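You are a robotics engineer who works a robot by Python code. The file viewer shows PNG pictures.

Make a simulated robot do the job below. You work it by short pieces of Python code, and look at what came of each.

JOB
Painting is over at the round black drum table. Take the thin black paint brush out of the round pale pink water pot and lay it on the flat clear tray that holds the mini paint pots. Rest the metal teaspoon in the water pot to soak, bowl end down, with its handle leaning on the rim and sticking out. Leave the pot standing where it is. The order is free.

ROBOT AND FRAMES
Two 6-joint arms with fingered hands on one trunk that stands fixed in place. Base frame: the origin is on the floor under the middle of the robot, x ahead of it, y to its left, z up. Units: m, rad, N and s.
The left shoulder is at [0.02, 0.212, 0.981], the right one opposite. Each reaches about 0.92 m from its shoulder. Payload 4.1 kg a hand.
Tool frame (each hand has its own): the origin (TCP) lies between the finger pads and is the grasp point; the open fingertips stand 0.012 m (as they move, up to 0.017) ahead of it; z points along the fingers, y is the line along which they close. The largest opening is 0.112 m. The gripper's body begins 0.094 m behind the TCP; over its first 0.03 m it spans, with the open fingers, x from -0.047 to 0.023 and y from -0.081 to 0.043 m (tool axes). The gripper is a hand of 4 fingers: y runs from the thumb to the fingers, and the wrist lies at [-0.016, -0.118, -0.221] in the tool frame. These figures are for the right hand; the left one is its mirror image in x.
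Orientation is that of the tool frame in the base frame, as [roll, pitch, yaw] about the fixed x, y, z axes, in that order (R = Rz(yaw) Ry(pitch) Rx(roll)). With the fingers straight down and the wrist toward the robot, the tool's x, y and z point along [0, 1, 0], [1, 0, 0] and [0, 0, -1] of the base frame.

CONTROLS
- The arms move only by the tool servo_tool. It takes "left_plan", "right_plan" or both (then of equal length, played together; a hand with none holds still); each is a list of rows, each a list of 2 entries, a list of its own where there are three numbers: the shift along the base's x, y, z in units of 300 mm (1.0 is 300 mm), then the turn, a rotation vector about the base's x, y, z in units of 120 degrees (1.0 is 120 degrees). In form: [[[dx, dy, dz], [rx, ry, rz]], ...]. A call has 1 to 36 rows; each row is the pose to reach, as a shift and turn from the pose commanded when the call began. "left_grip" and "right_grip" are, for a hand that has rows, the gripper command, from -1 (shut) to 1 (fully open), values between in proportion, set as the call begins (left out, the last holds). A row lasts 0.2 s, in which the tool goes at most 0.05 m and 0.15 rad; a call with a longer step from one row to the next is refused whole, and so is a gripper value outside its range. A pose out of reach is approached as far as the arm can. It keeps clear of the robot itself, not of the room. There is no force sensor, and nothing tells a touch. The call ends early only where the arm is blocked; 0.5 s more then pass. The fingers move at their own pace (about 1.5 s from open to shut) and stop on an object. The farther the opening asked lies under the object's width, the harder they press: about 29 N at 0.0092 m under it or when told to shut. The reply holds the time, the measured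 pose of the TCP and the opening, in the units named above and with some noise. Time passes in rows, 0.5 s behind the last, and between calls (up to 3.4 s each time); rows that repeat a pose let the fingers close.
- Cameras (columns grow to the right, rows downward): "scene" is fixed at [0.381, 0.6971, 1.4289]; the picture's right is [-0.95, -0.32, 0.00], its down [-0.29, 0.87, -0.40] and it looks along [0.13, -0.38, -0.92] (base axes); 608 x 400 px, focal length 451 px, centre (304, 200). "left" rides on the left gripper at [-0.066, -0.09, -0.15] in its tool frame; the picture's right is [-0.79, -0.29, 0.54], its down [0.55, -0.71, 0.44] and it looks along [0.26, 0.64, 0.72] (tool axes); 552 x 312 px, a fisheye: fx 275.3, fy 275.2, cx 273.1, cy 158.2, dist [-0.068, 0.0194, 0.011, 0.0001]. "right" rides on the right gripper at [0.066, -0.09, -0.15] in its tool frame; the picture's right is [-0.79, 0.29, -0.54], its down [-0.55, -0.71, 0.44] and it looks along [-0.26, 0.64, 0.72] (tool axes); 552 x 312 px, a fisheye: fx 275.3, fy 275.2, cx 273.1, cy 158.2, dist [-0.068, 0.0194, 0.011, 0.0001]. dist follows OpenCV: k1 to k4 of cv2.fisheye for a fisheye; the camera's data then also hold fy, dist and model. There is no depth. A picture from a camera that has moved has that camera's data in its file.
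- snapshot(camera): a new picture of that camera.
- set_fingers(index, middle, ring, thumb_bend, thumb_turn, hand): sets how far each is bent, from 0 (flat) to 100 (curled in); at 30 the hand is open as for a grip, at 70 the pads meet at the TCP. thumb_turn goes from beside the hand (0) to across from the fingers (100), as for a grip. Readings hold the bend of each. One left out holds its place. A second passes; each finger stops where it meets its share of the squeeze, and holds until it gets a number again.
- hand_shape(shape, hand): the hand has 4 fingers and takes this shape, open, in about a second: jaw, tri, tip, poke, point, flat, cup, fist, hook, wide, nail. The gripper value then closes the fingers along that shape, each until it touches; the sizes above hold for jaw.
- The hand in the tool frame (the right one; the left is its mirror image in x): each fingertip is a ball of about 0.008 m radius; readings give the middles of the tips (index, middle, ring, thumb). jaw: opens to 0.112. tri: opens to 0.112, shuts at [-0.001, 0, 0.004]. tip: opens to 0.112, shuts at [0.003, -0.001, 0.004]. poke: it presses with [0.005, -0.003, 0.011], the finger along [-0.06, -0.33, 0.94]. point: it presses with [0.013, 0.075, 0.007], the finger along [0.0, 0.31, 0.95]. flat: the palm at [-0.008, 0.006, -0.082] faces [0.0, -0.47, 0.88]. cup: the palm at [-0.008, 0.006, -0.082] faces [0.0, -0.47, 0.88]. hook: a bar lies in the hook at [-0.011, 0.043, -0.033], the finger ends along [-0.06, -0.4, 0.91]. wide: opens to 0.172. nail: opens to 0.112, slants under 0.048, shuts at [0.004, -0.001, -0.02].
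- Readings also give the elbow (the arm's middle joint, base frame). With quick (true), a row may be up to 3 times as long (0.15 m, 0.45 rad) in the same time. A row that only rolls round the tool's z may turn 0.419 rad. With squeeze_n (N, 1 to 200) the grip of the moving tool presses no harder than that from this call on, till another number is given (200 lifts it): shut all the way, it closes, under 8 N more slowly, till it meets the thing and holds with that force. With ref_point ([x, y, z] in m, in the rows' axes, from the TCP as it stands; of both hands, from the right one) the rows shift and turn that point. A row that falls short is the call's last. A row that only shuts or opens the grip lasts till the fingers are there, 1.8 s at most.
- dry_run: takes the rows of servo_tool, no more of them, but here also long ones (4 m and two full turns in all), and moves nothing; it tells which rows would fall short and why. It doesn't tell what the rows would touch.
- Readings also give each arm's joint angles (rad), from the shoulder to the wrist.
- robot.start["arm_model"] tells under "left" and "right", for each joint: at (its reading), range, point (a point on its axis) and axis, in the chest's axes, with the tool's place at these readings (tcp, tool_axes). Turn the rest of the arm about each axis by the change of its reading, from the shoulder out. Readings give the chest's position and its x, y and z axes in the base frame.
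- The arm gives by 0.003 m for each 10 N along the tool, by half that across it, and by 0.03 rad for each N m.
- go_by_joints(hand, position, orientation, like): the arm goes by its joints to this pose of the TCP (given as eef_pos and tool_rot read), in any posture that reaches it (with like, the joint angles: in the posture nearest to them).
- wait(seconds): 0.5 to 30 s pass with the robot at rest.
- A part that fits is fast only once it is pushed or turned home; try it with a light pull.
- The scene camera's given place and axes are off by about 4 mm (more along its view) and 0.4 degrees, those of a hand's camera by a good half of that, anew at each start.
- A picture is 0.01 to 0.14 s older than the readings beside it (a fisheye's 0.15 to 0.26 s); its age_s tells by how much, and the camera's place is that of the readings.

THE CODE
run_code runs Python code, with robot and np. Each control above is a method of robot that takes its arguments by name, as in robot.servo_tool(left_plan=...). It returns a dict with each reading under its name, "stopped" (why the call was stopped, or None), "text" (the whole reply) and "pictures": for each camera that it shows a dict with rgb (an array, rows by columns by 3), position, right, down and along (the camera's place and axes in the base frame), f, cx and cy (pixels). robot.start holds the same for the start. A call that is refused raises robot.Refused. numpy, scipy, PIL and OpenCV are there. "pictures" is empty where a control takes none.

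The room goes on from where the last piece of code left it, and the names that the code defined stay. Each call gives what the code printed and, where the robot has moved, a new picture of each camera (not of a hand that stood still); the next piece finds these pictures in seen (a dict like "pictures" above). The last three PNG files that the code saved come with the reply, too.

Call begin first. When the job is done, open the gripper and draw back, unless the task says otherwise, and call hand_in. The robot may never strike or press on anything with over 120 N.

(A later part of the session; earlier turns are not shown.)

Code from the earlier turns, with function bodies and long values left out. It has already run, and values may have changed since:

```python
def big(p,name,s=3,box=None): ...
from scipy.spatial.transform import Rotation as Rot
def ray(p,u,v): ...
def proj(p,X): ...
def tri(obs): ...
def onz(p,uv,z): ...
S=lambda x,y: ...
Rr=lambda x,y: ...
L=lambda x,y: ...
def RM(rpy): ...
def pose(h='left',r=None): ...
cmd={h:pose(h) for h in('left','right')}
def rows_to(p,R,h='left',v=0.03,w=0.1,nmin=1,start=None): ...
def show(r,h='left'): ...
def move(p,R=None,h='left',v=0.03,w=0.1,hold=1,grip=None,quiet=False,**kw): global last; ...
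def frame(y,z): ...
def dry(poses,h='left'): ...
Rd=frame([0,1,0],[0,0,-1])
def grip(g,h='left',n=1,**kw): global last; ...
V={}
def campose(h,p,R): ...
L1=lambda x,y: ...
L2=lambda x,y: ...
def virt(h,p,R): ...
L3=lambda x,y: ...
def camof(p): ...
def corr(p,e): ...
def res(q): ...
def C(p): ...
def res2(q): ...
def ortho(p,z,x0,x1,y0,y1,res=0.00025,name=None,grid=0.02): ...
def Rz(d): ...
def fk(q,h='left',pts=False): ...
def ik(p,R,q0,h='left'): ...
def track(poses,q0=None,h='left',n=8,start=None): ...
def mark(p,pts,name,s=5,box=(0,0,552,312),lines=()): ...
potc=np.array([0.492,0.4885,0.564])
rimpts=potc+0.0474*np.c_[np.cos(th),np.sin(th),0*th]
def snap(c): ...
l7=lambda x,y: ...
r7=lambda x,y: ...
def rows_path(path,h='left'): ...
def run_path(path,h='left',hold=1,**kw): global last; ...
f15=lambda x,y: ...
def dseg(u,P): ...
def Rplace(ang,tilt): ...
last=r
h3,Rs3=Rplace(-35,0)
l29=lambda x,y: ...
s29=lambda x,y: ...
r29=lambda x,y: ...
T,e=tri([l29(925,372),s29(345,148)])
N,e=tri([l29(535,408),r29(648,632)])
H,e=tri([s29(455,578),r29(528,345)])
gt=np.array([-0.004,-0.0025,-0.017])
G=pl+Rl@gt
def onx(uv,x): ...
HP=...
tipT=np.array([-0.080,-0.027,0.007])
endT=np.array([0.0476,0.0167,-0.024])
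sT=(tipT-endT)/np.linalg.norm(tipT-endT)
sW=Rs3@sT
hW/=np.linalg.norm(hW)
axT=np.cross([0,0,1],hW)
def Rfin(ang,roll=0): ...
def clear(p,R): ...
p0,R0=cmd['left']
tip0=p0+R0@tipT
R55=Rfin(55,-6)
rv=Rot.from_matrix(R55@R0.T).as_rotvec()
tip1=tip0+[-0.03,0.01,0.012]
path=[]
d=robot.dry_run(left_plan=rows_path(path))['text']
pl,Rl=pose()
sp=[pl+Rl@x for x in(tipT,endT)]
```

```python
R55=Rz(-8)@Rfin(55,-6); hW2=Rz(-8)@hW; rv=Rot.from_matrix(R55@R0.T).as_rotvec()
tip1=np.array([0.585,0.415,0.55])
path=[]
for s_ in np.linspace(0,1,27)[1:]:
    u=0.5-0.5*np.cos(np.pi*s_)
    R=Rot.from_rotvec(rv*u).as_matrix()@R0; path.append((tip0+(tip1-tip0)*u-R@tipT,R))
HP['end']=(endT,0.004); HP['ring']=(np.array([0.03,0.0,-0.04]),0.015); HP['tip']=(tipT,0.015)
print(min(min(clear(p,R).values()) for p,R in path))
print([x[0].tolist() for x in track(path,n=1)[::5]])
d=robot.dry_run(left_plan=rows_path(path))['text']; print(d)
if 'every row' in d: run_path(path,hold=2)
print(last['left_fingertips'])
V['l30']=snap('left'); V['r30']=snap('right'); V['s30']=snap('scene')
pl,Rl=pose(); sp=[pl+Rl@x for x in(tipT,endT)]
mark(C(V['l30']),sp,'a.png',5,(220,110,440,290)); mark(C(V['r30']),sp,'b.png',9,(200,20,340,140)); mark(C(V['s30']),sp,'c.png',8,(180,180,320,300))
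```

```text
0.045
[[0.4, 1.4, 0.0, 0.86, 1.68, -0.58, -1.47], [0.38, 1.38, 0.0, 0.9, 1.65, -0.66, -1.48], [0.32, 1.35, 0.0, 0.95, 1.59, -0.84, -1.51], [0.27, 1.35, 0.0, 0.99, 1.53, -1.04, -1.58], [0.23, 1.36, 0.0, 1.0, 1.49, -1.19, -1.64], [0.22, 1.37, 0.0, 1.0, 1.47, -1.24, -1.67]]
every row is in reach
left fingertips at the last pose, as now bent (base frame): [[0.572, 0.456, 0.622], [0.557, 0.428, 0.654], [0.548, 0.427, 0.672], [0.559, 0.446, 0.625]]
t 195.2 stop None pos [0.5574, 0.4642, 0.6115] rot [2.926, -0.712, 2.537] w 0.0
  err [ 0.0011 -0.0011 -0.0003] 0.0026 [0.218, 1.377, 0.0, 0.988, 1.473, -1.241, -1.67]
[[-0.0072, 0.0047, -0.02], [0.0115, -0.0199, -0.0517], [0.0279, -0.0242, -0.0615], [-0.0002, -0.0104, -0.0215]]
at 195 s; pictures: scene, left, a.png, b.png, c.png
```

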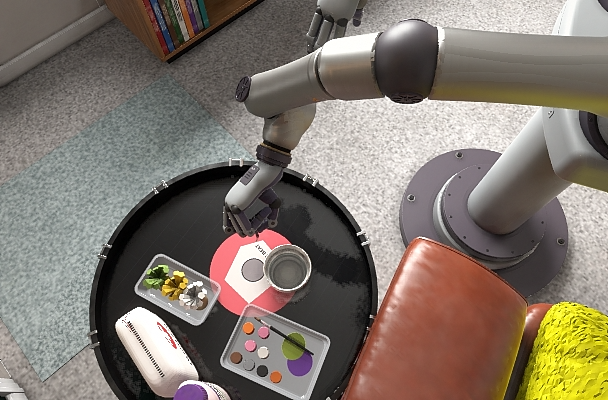

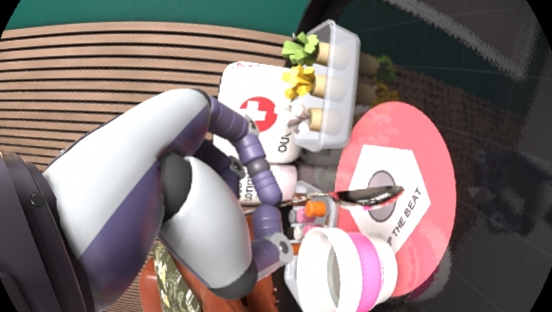

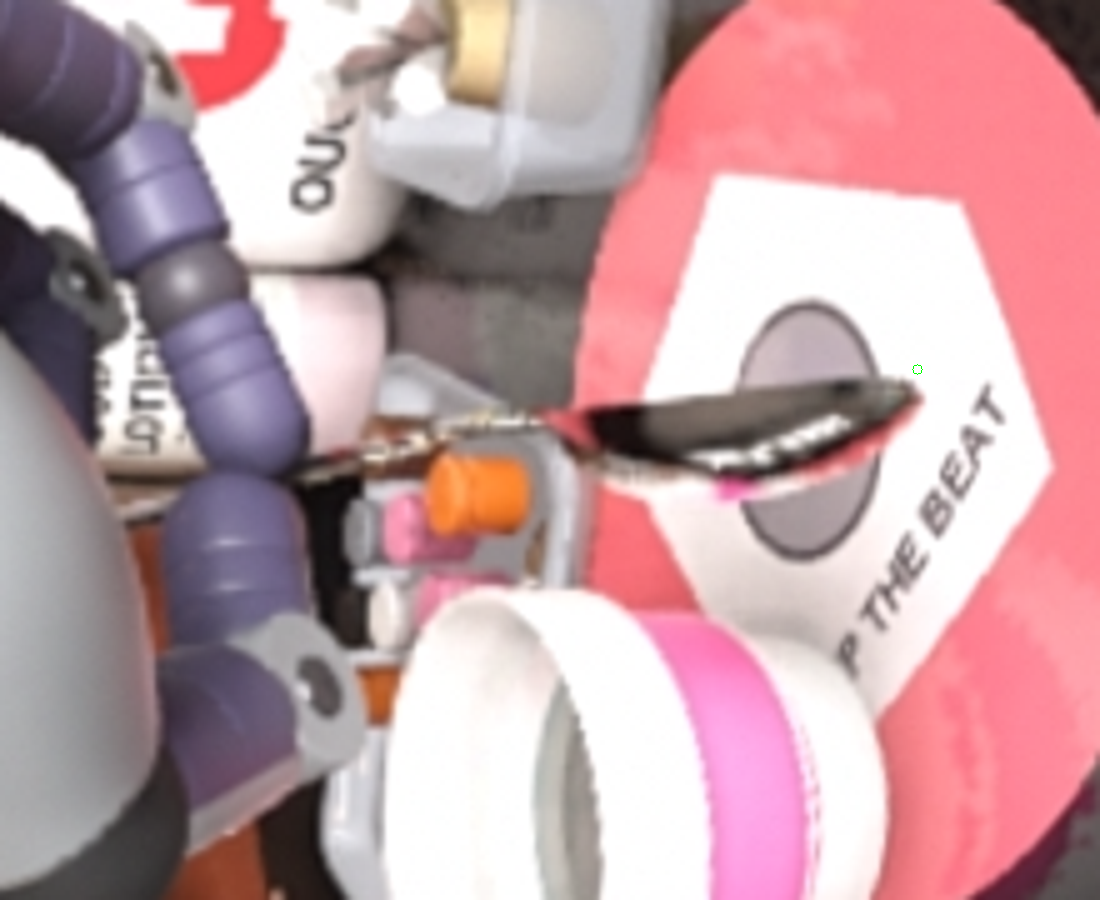

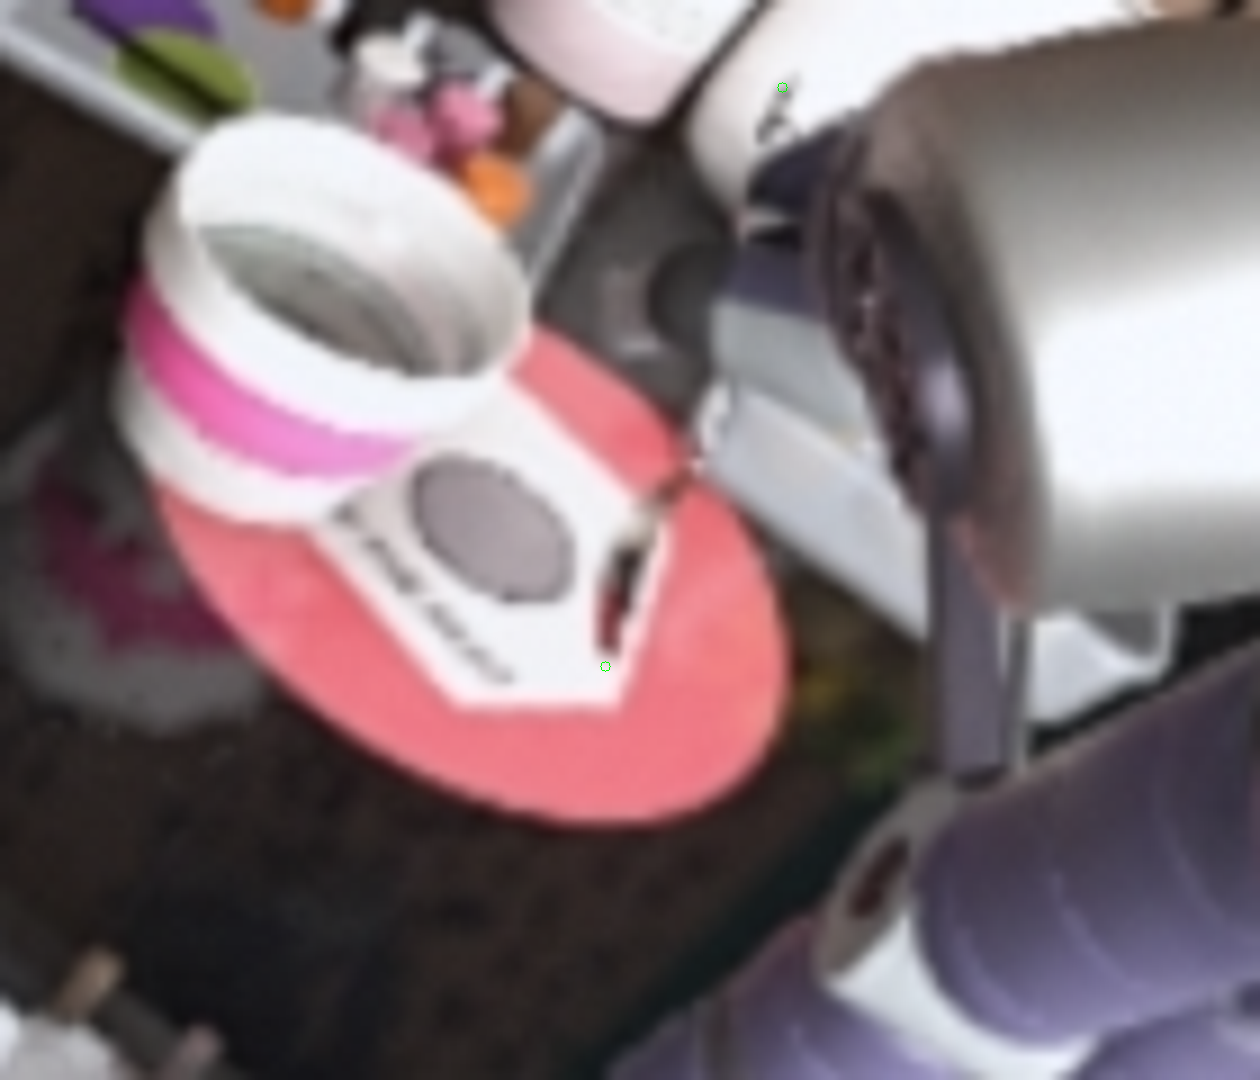

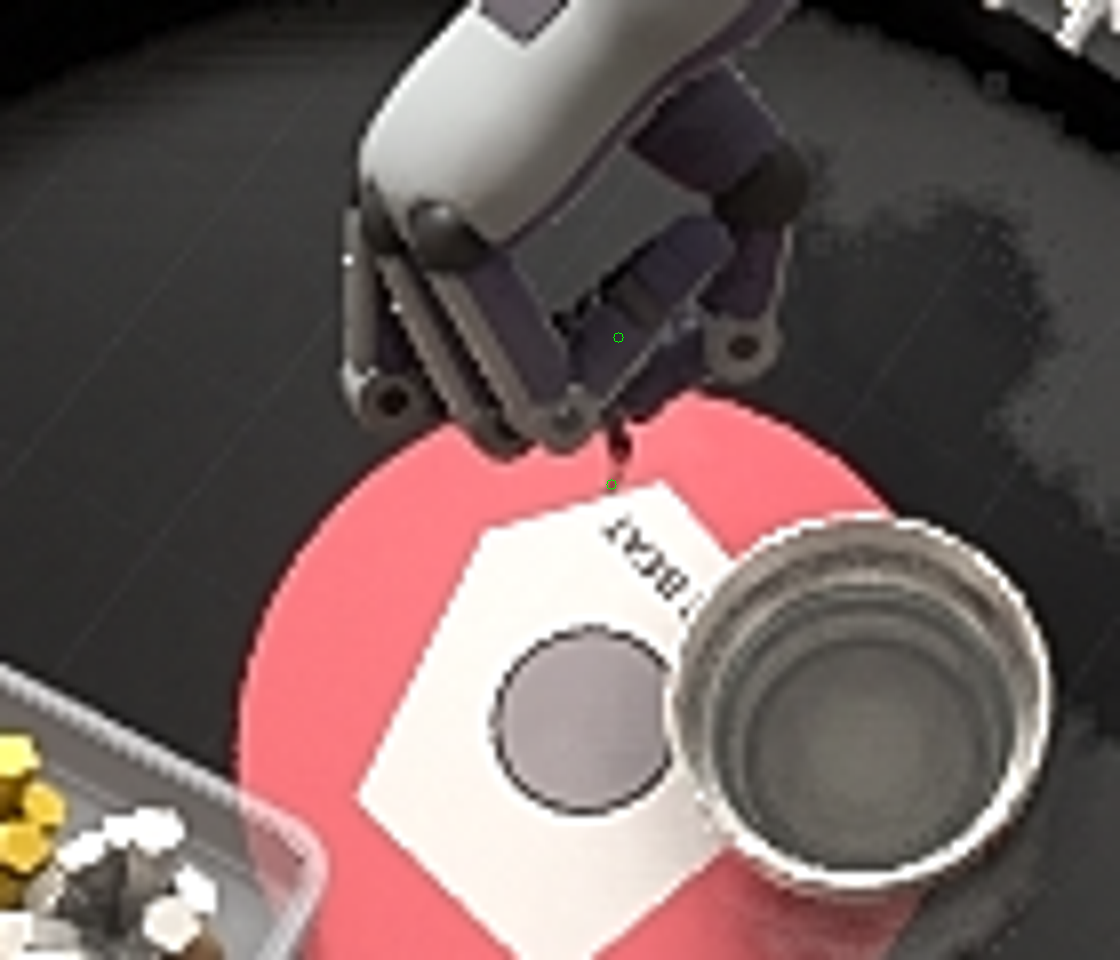

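```python
T,e=tri([(C(V['l30']),(220+922/5,110+398/5)),(C(V['r30']),(200+610/9,20+657/9))]); print(T,Rl.T@(T-pl),e)
tipT=Rl.T@(T-pl)
def tipto(t,R,**k): return move(np.array(t)-R@tipT,R,**k)
def smooth(t,R,n=12,hold=1):
    p0,R0=cmd['left']; t0=p0+R0@tipT; rv=Rot.from_matrix(R@R0.T).as_rotvec(); path=[]
    for s_ in np.linspace(0,1,n+1)[1:]:
        u=0.5-0.5*np.cos(np.pi*s_); Ri=Rot.from_rotvec(rv*u).as_matrix()@R0
        path.append((t0+(np.array(t)-t0)*u-Ri@tipT,Ri))
    d=robot.dry_run(left_plan=rows_path(path))['text']; assert 'every row' in d,d
    return run_path(path,hold=hold)
smooth([0.572,0.43,0.586],R55,n=7,hold=0)
smooth(np.r_[potc[:2]+hW2[:2]*0.010,0.582],R55,n=12,hold=2)
V['l31']=snap('left'); V['r31']=snap('right'); V['s31']=snap('scene')
pl,Rl=pose(); sp=[pl+Rl@x for x in(tipT,endT)]; print(sp)
mark(C(V['l31']),sp,'a.png',4,(220,70,520,312),[rimpts]); mark(C(V['r31']),sp,'b.png',9,(190,0,330,110)); mark(C(V['s31']),sp,'c.png',8,(220,190,350,310))
```

```text
[0.5836 0.4064 0.5573] [-0.0766 -0.0331 -0.0016] [0.0014, 0.0014]
t 199.1 stop None pos [0.5481, 0.4875, 0.64] rot [2.926, -0.712, 2.537] w 0.0
  err [ 0.0021 -0.0003 -0.0002] 0.0026 [0.241, 1.279, 0.0, 1.093, 1.454, -1.225, -1.66]
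t 202.0 stop None pos [0.4701, 0.5371, 0.6364] rot [2.925, -0.713, 2.538] w 0.0
  err [-0.0006 -0.0004  0.0002] 0.0033 [0.353, 1.159, 0.0, 1.415, 1.286, -1.199, -1.433]
[array([0.4963, 0.4794, 0.5821]), array([0.4613, 0.5567, 0.688 ])]
at 202 s; pictures: scene, left, a.png, b.png, c.png
```

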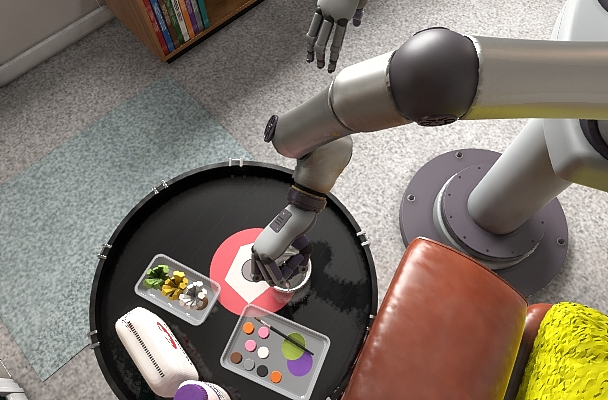

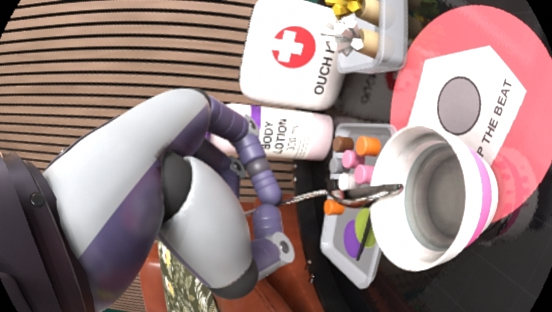

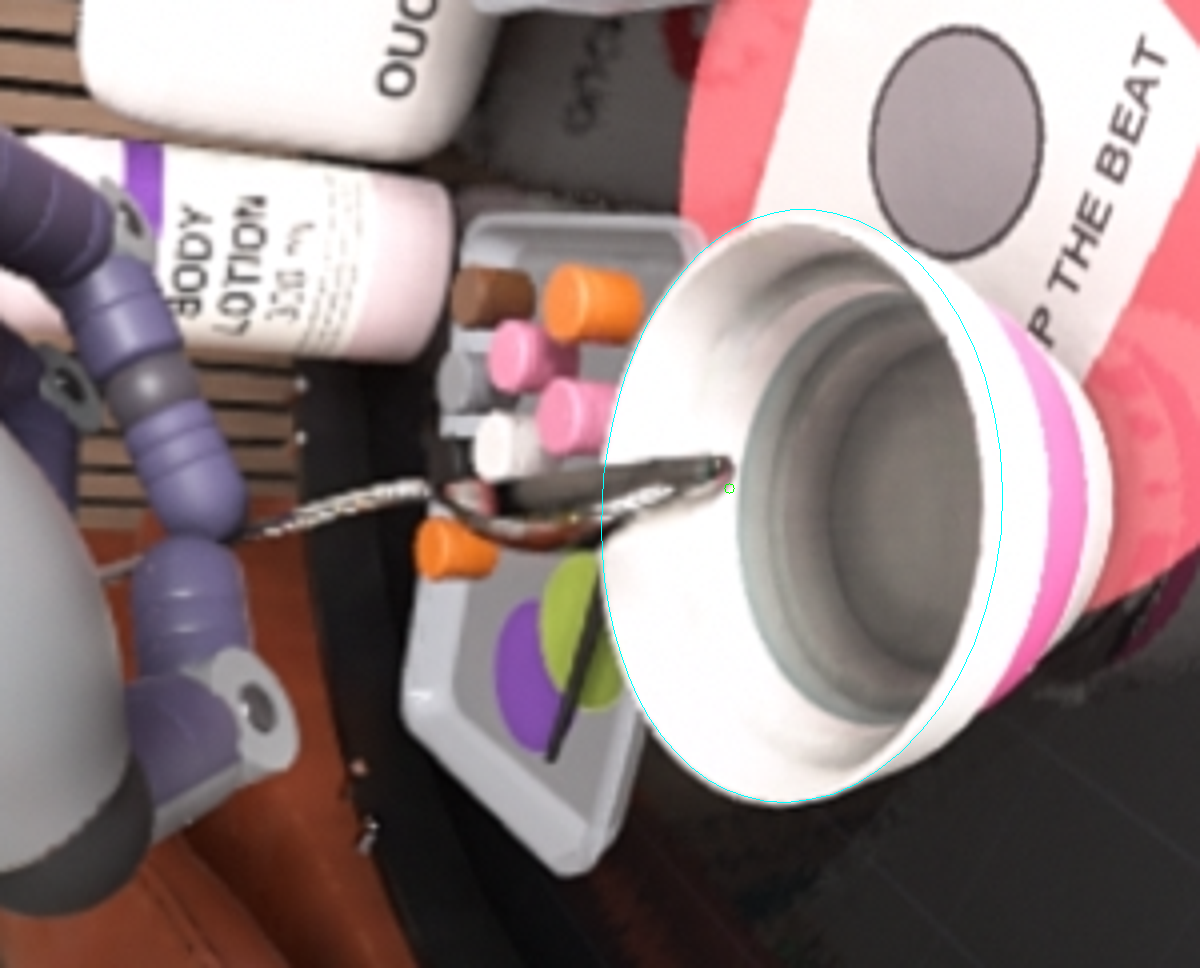

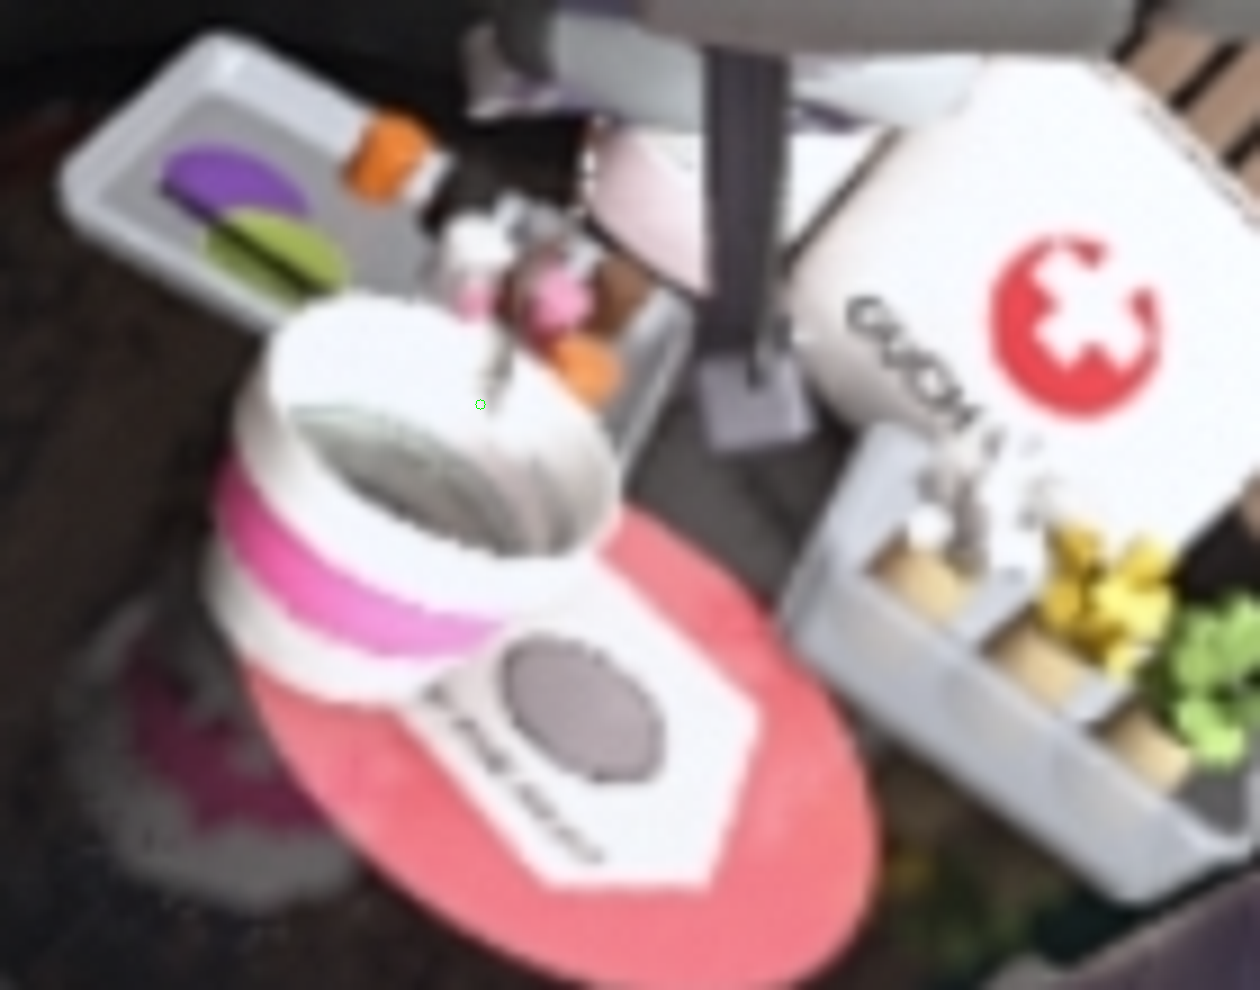

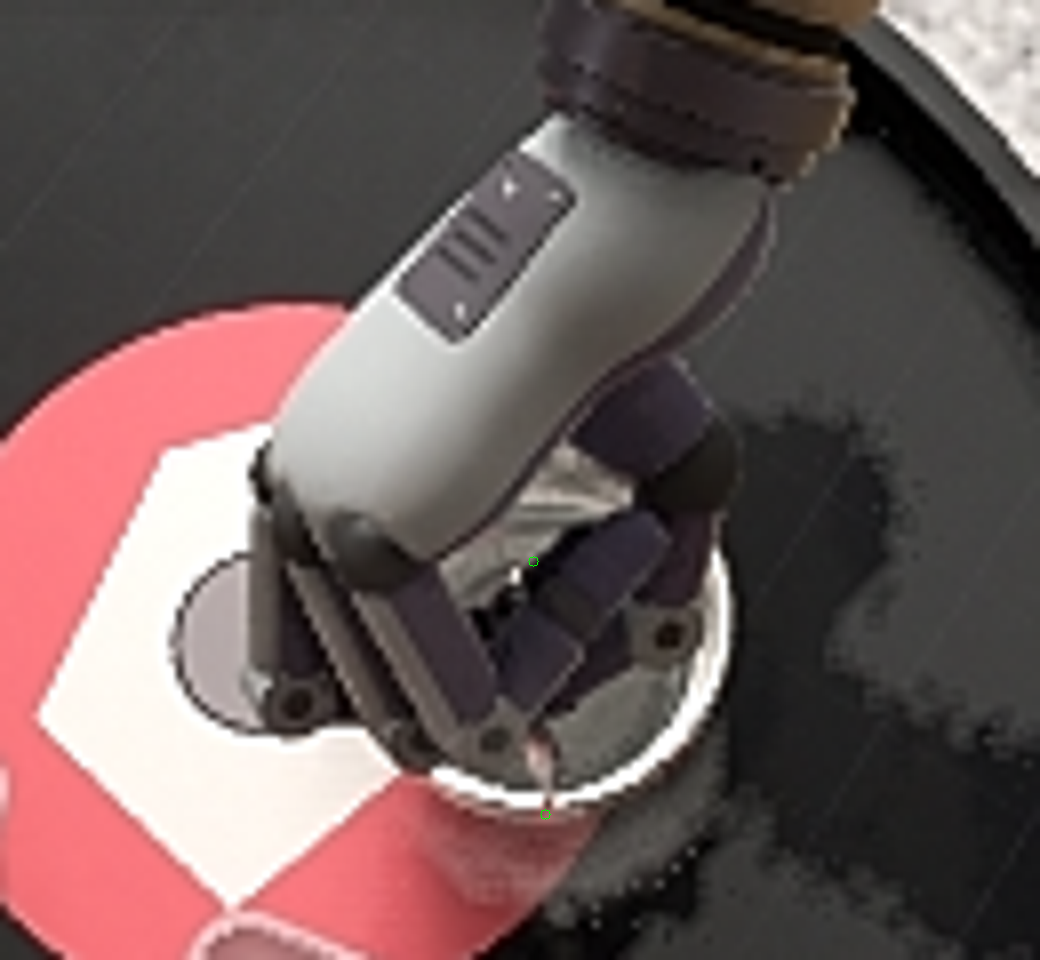

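```python
tf=np.r_[potc[:2]+hW2[:2]*0.019+[-0.001,0],0.513]
del HP['tip']
print(clear(tf-R55@tipT,R55))
smooth(np.r_[tf[:2],0.522],R55,n=10,hold=1)
V['l32']=snap('left')
smooth(tf,R55,n=4,hold=2)
V['l33']=snap('left'); V['r33']=snap('right'); V['s33']=snap('scene')
pl,Rl=pose(); sp=[pl+Rl@x for x in(tipT,endT)]; print(sp,last['left_fingertips'])
mark(C(V['l32']),[],'a.png',4,(200,70,480,312));mark(C(V['l33']),sp,'b.png',4,(200,70,480,312)); mark(C(V['s33']),sp,'c.png',8,(220,190,350,310))
```

```text
{'thIP': 0.013, 'inDIP': 0.016, 'inPIP': 0.022, 'thMP': 0.029, 'thtip': 0.014, 'intip': 0.01, 'cam': 0.075, 'end': 0.053, 'ring': 0.037}
t 206.5 stop None pos [0.4739, 0.5294, 0.5765] rot [2.925, -0.713, 2.538] w 0.0
  err [-0.0001 -0.0002  0.0003] 0.0033 [0.374, 1.312, 0.0, 1.285, 1.258, -1.194, -1.407]
t 207.9 stop None pos [0.473, 0.5285, 0.5663] rot [2.925, -0.713, 2.538] w 0.0
  err [-0.001  -0.0011 -0.0009] 0.0033 [0.379, 1.337, 0.0, 1.262, 1.255, -1.194, -1.403]
[array([0.4992, 0.4708, 0.512 ]), array([0.4642, 0.5481, 0.6179])] [[-0.0072, 0.0047, -0.02], [0.0115, -0.0199, -0.0517], [0.0279, -0.0242, -0.0615], [-0.0013, -0.0098, -0.0207]]
at 208 s; pictures: scene, left, a.png, b.png, c.png
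```

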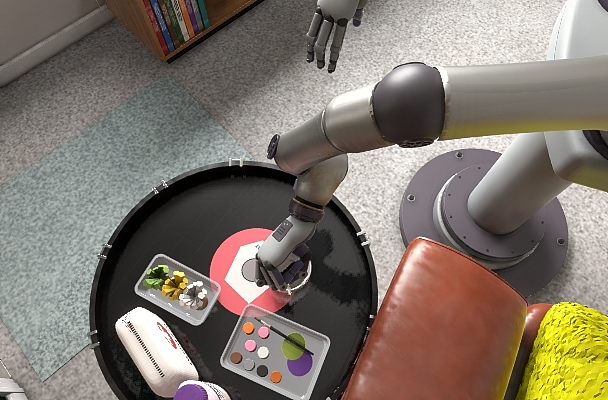

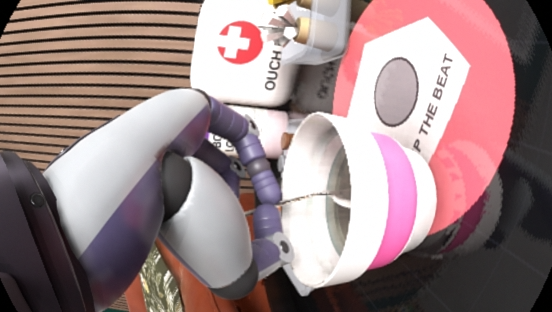

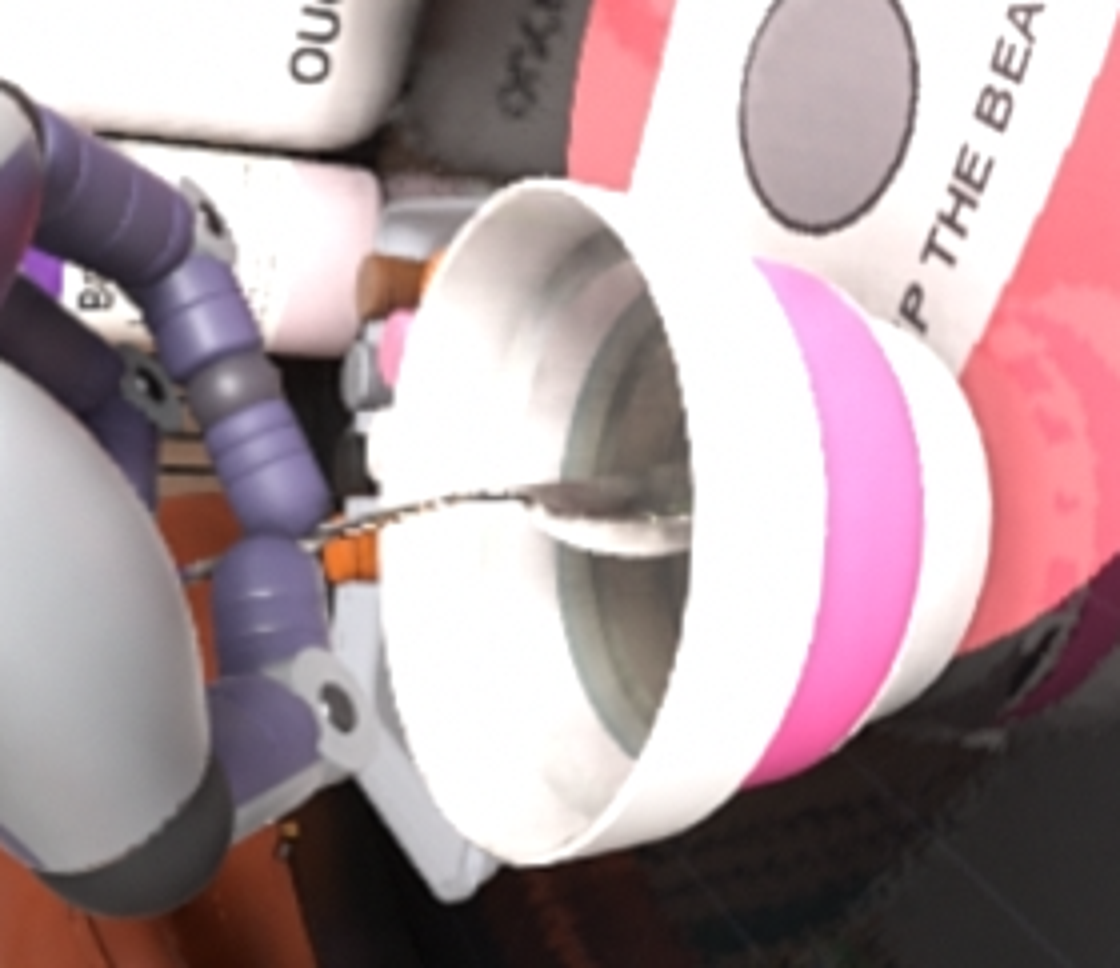

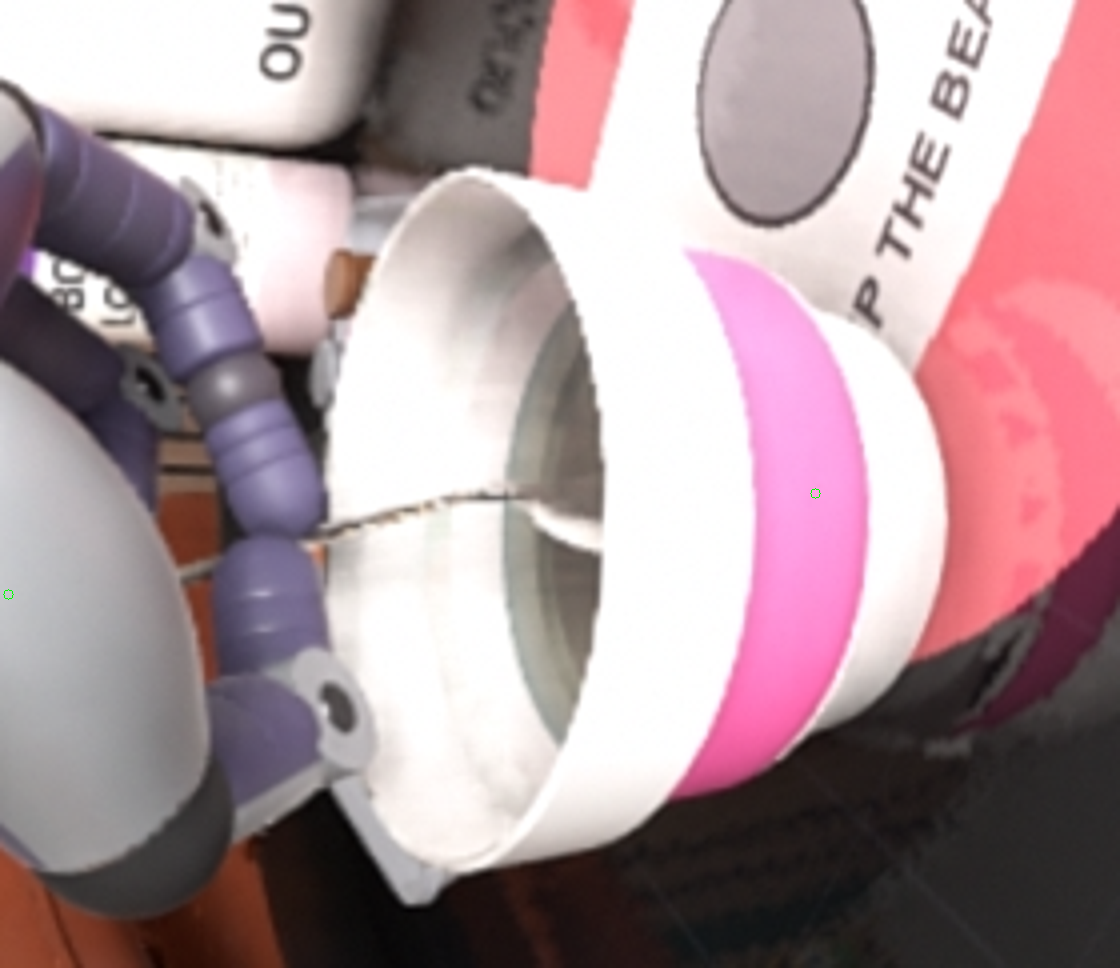

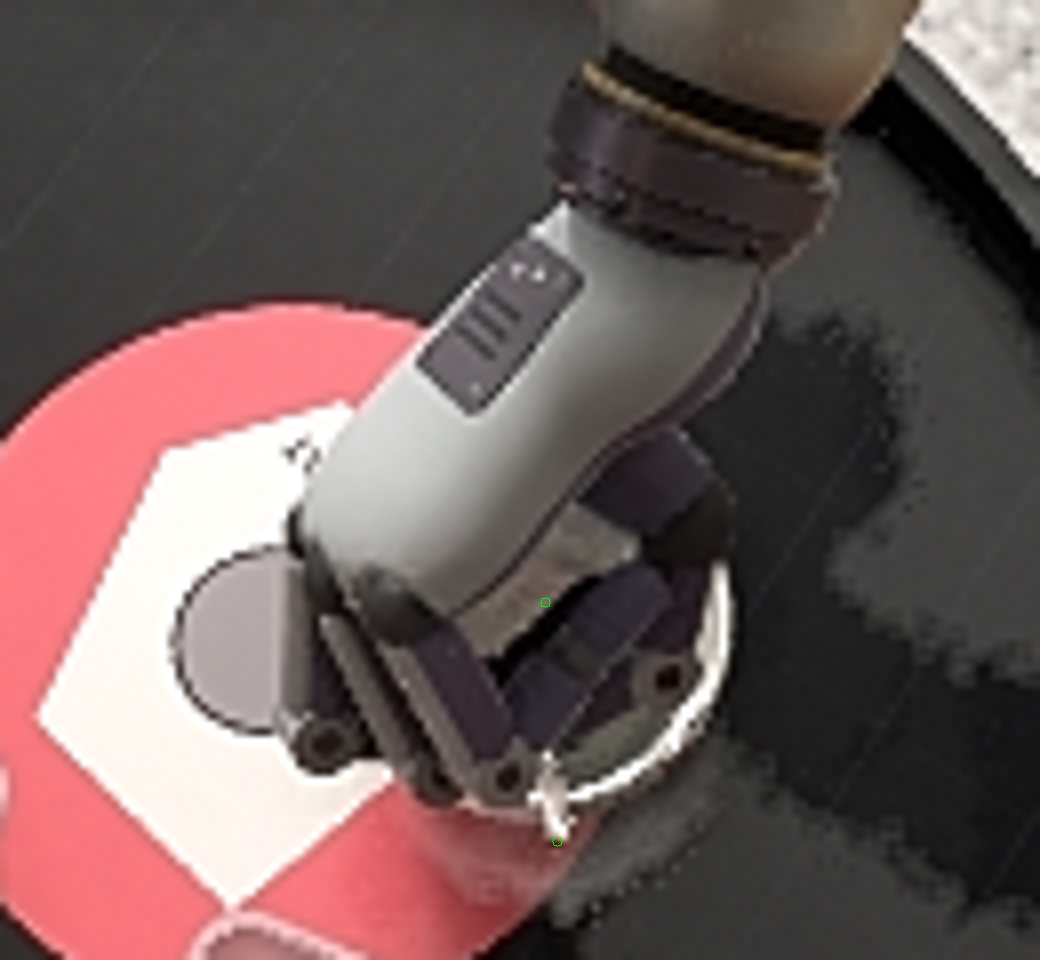

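```python
smooth(tf-[0,0,0.003],R55,n=3,hold=1)
r=grip(-0.55,n=8)
r=robot.wait(seconds=1.0); last=r
V['l34']=snap('left'); V['s34']=snap('scene')
mark(C(V['l34']),[],'a.png',4,(200,70,480,312)); mark(C(V['s34']),[],'c.png',8,(220,190,350,320))
```

```text
t 211.1 stop None pos [0.4729, 0.529, 0.564] rot [2.928, -0.714, 2.536] w 0.0
  err [-0.0011 -0.0006 -0.0002] 0.0028 [0.38, 1.346, 0.0, 1.251, 1.253, -1.19, -1.407]
-0.55 w 0.026 [72.0, 91.0, 94.0, 50.0, 100.0] [[-0.0077, 0.02, -0.0181], [0.0112, -0.0164, -0.0347], [0.027, -0.0224, -0.0453], [-0.0003, -0.0223, -0.0211]]
at 215 s; pictures: scene, left, a.png, c.png
```

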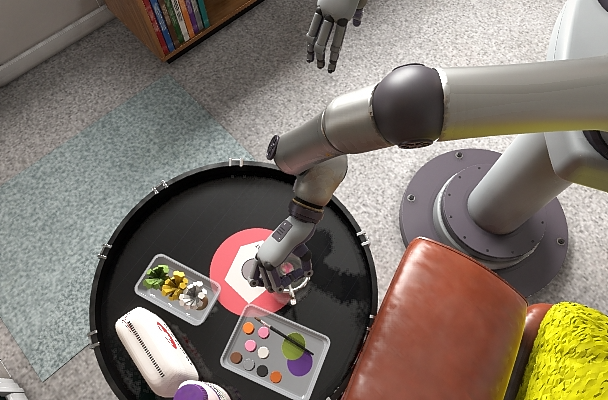

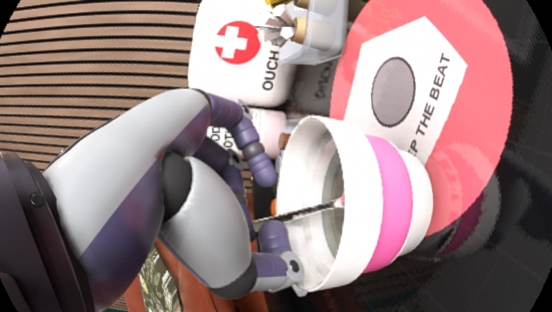

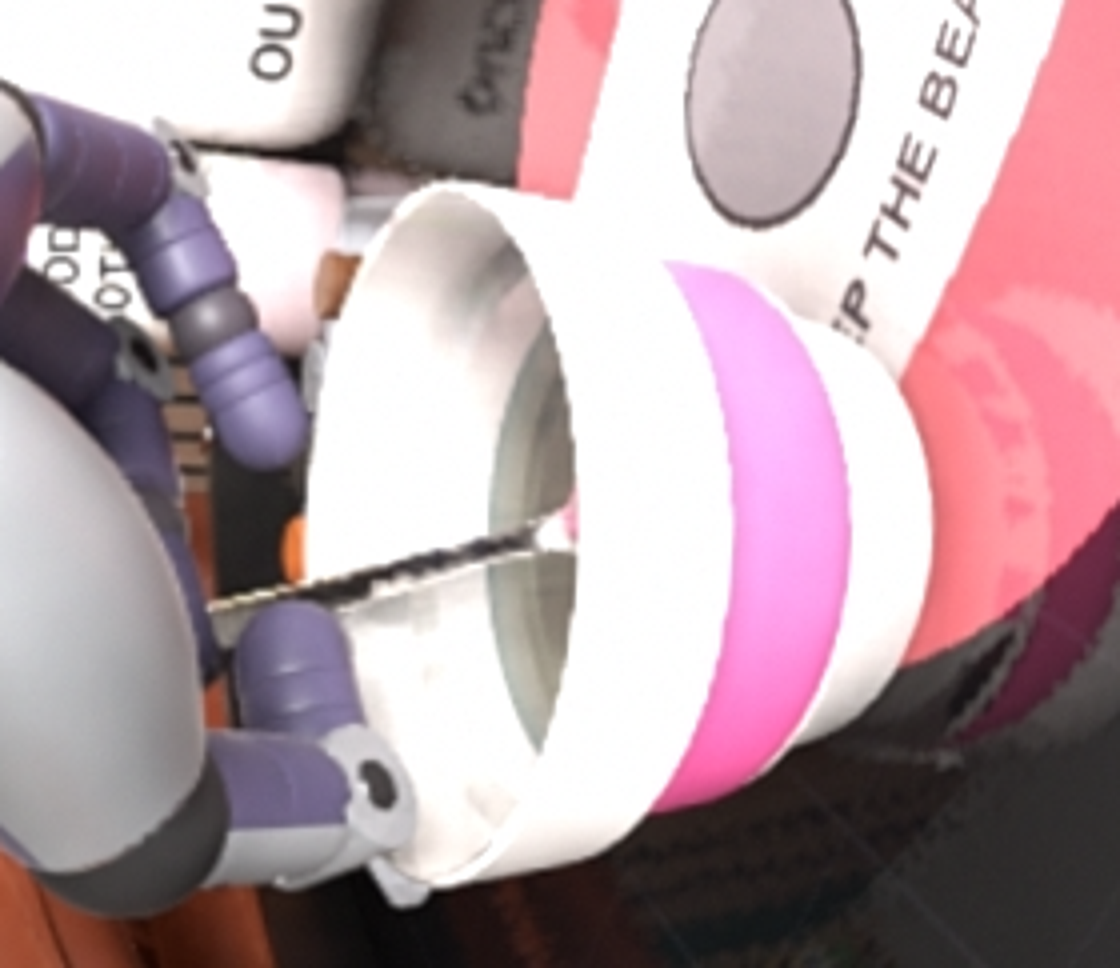

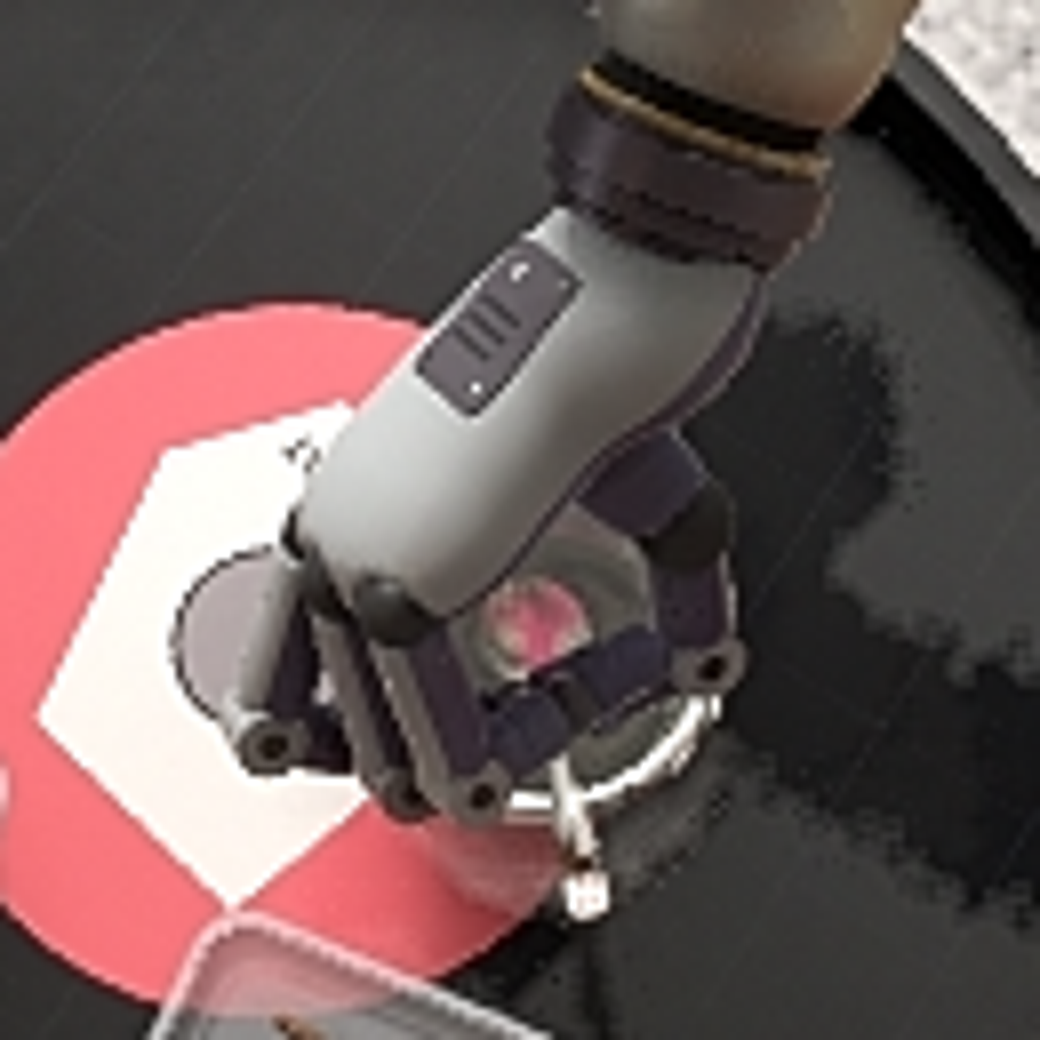

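```python
p,R=cmd['left']
r=move(p-R[:,2]*0.02+[0,0,0.015],R,v=0.008,hold=0)
r=move(p-R[:,2]*0.06+[0,0,0.08],R,v=0.02,hold=0)
r=move([0.42,0.49,0.70],Rz(-20)@Rd,v=0.03,hold=3)
V['l35']=snap('left'); V['s35']=snap('scene'); V['r35']=snap('right')
big(V['l35'],'a.png',5,(252,60,552,312)); big(V['r35'],'b.png',9,(180,0,320,110)); big(V['s35'],'c.png',6,(180,220,360,400))
```

```text
t 218.7 stop None pos [0.4823, 0.518, 0.5927] rot [2.926, -0.713, 2.535] w 0.0248
  err [ 0.0003 -0.0008 -0.0013] 0.0014
t 220.1 stop None pos [0.4972, 0.498, 0.6889] rot [2.926, -0.711, 2.533] w 0.0248
  err [-0.001   0.0008  0.0003] 0.0028
t 222.6 stop None pos [0.4199, 0.4888, 0.6978] rot [-3.138, -0.002, 2.795] w 0.0248
  err [-0.0001 -0.0012 -0.0022] 0.0048
at 223 s; pictures: scene, left, a.png, b.png, c.png
```

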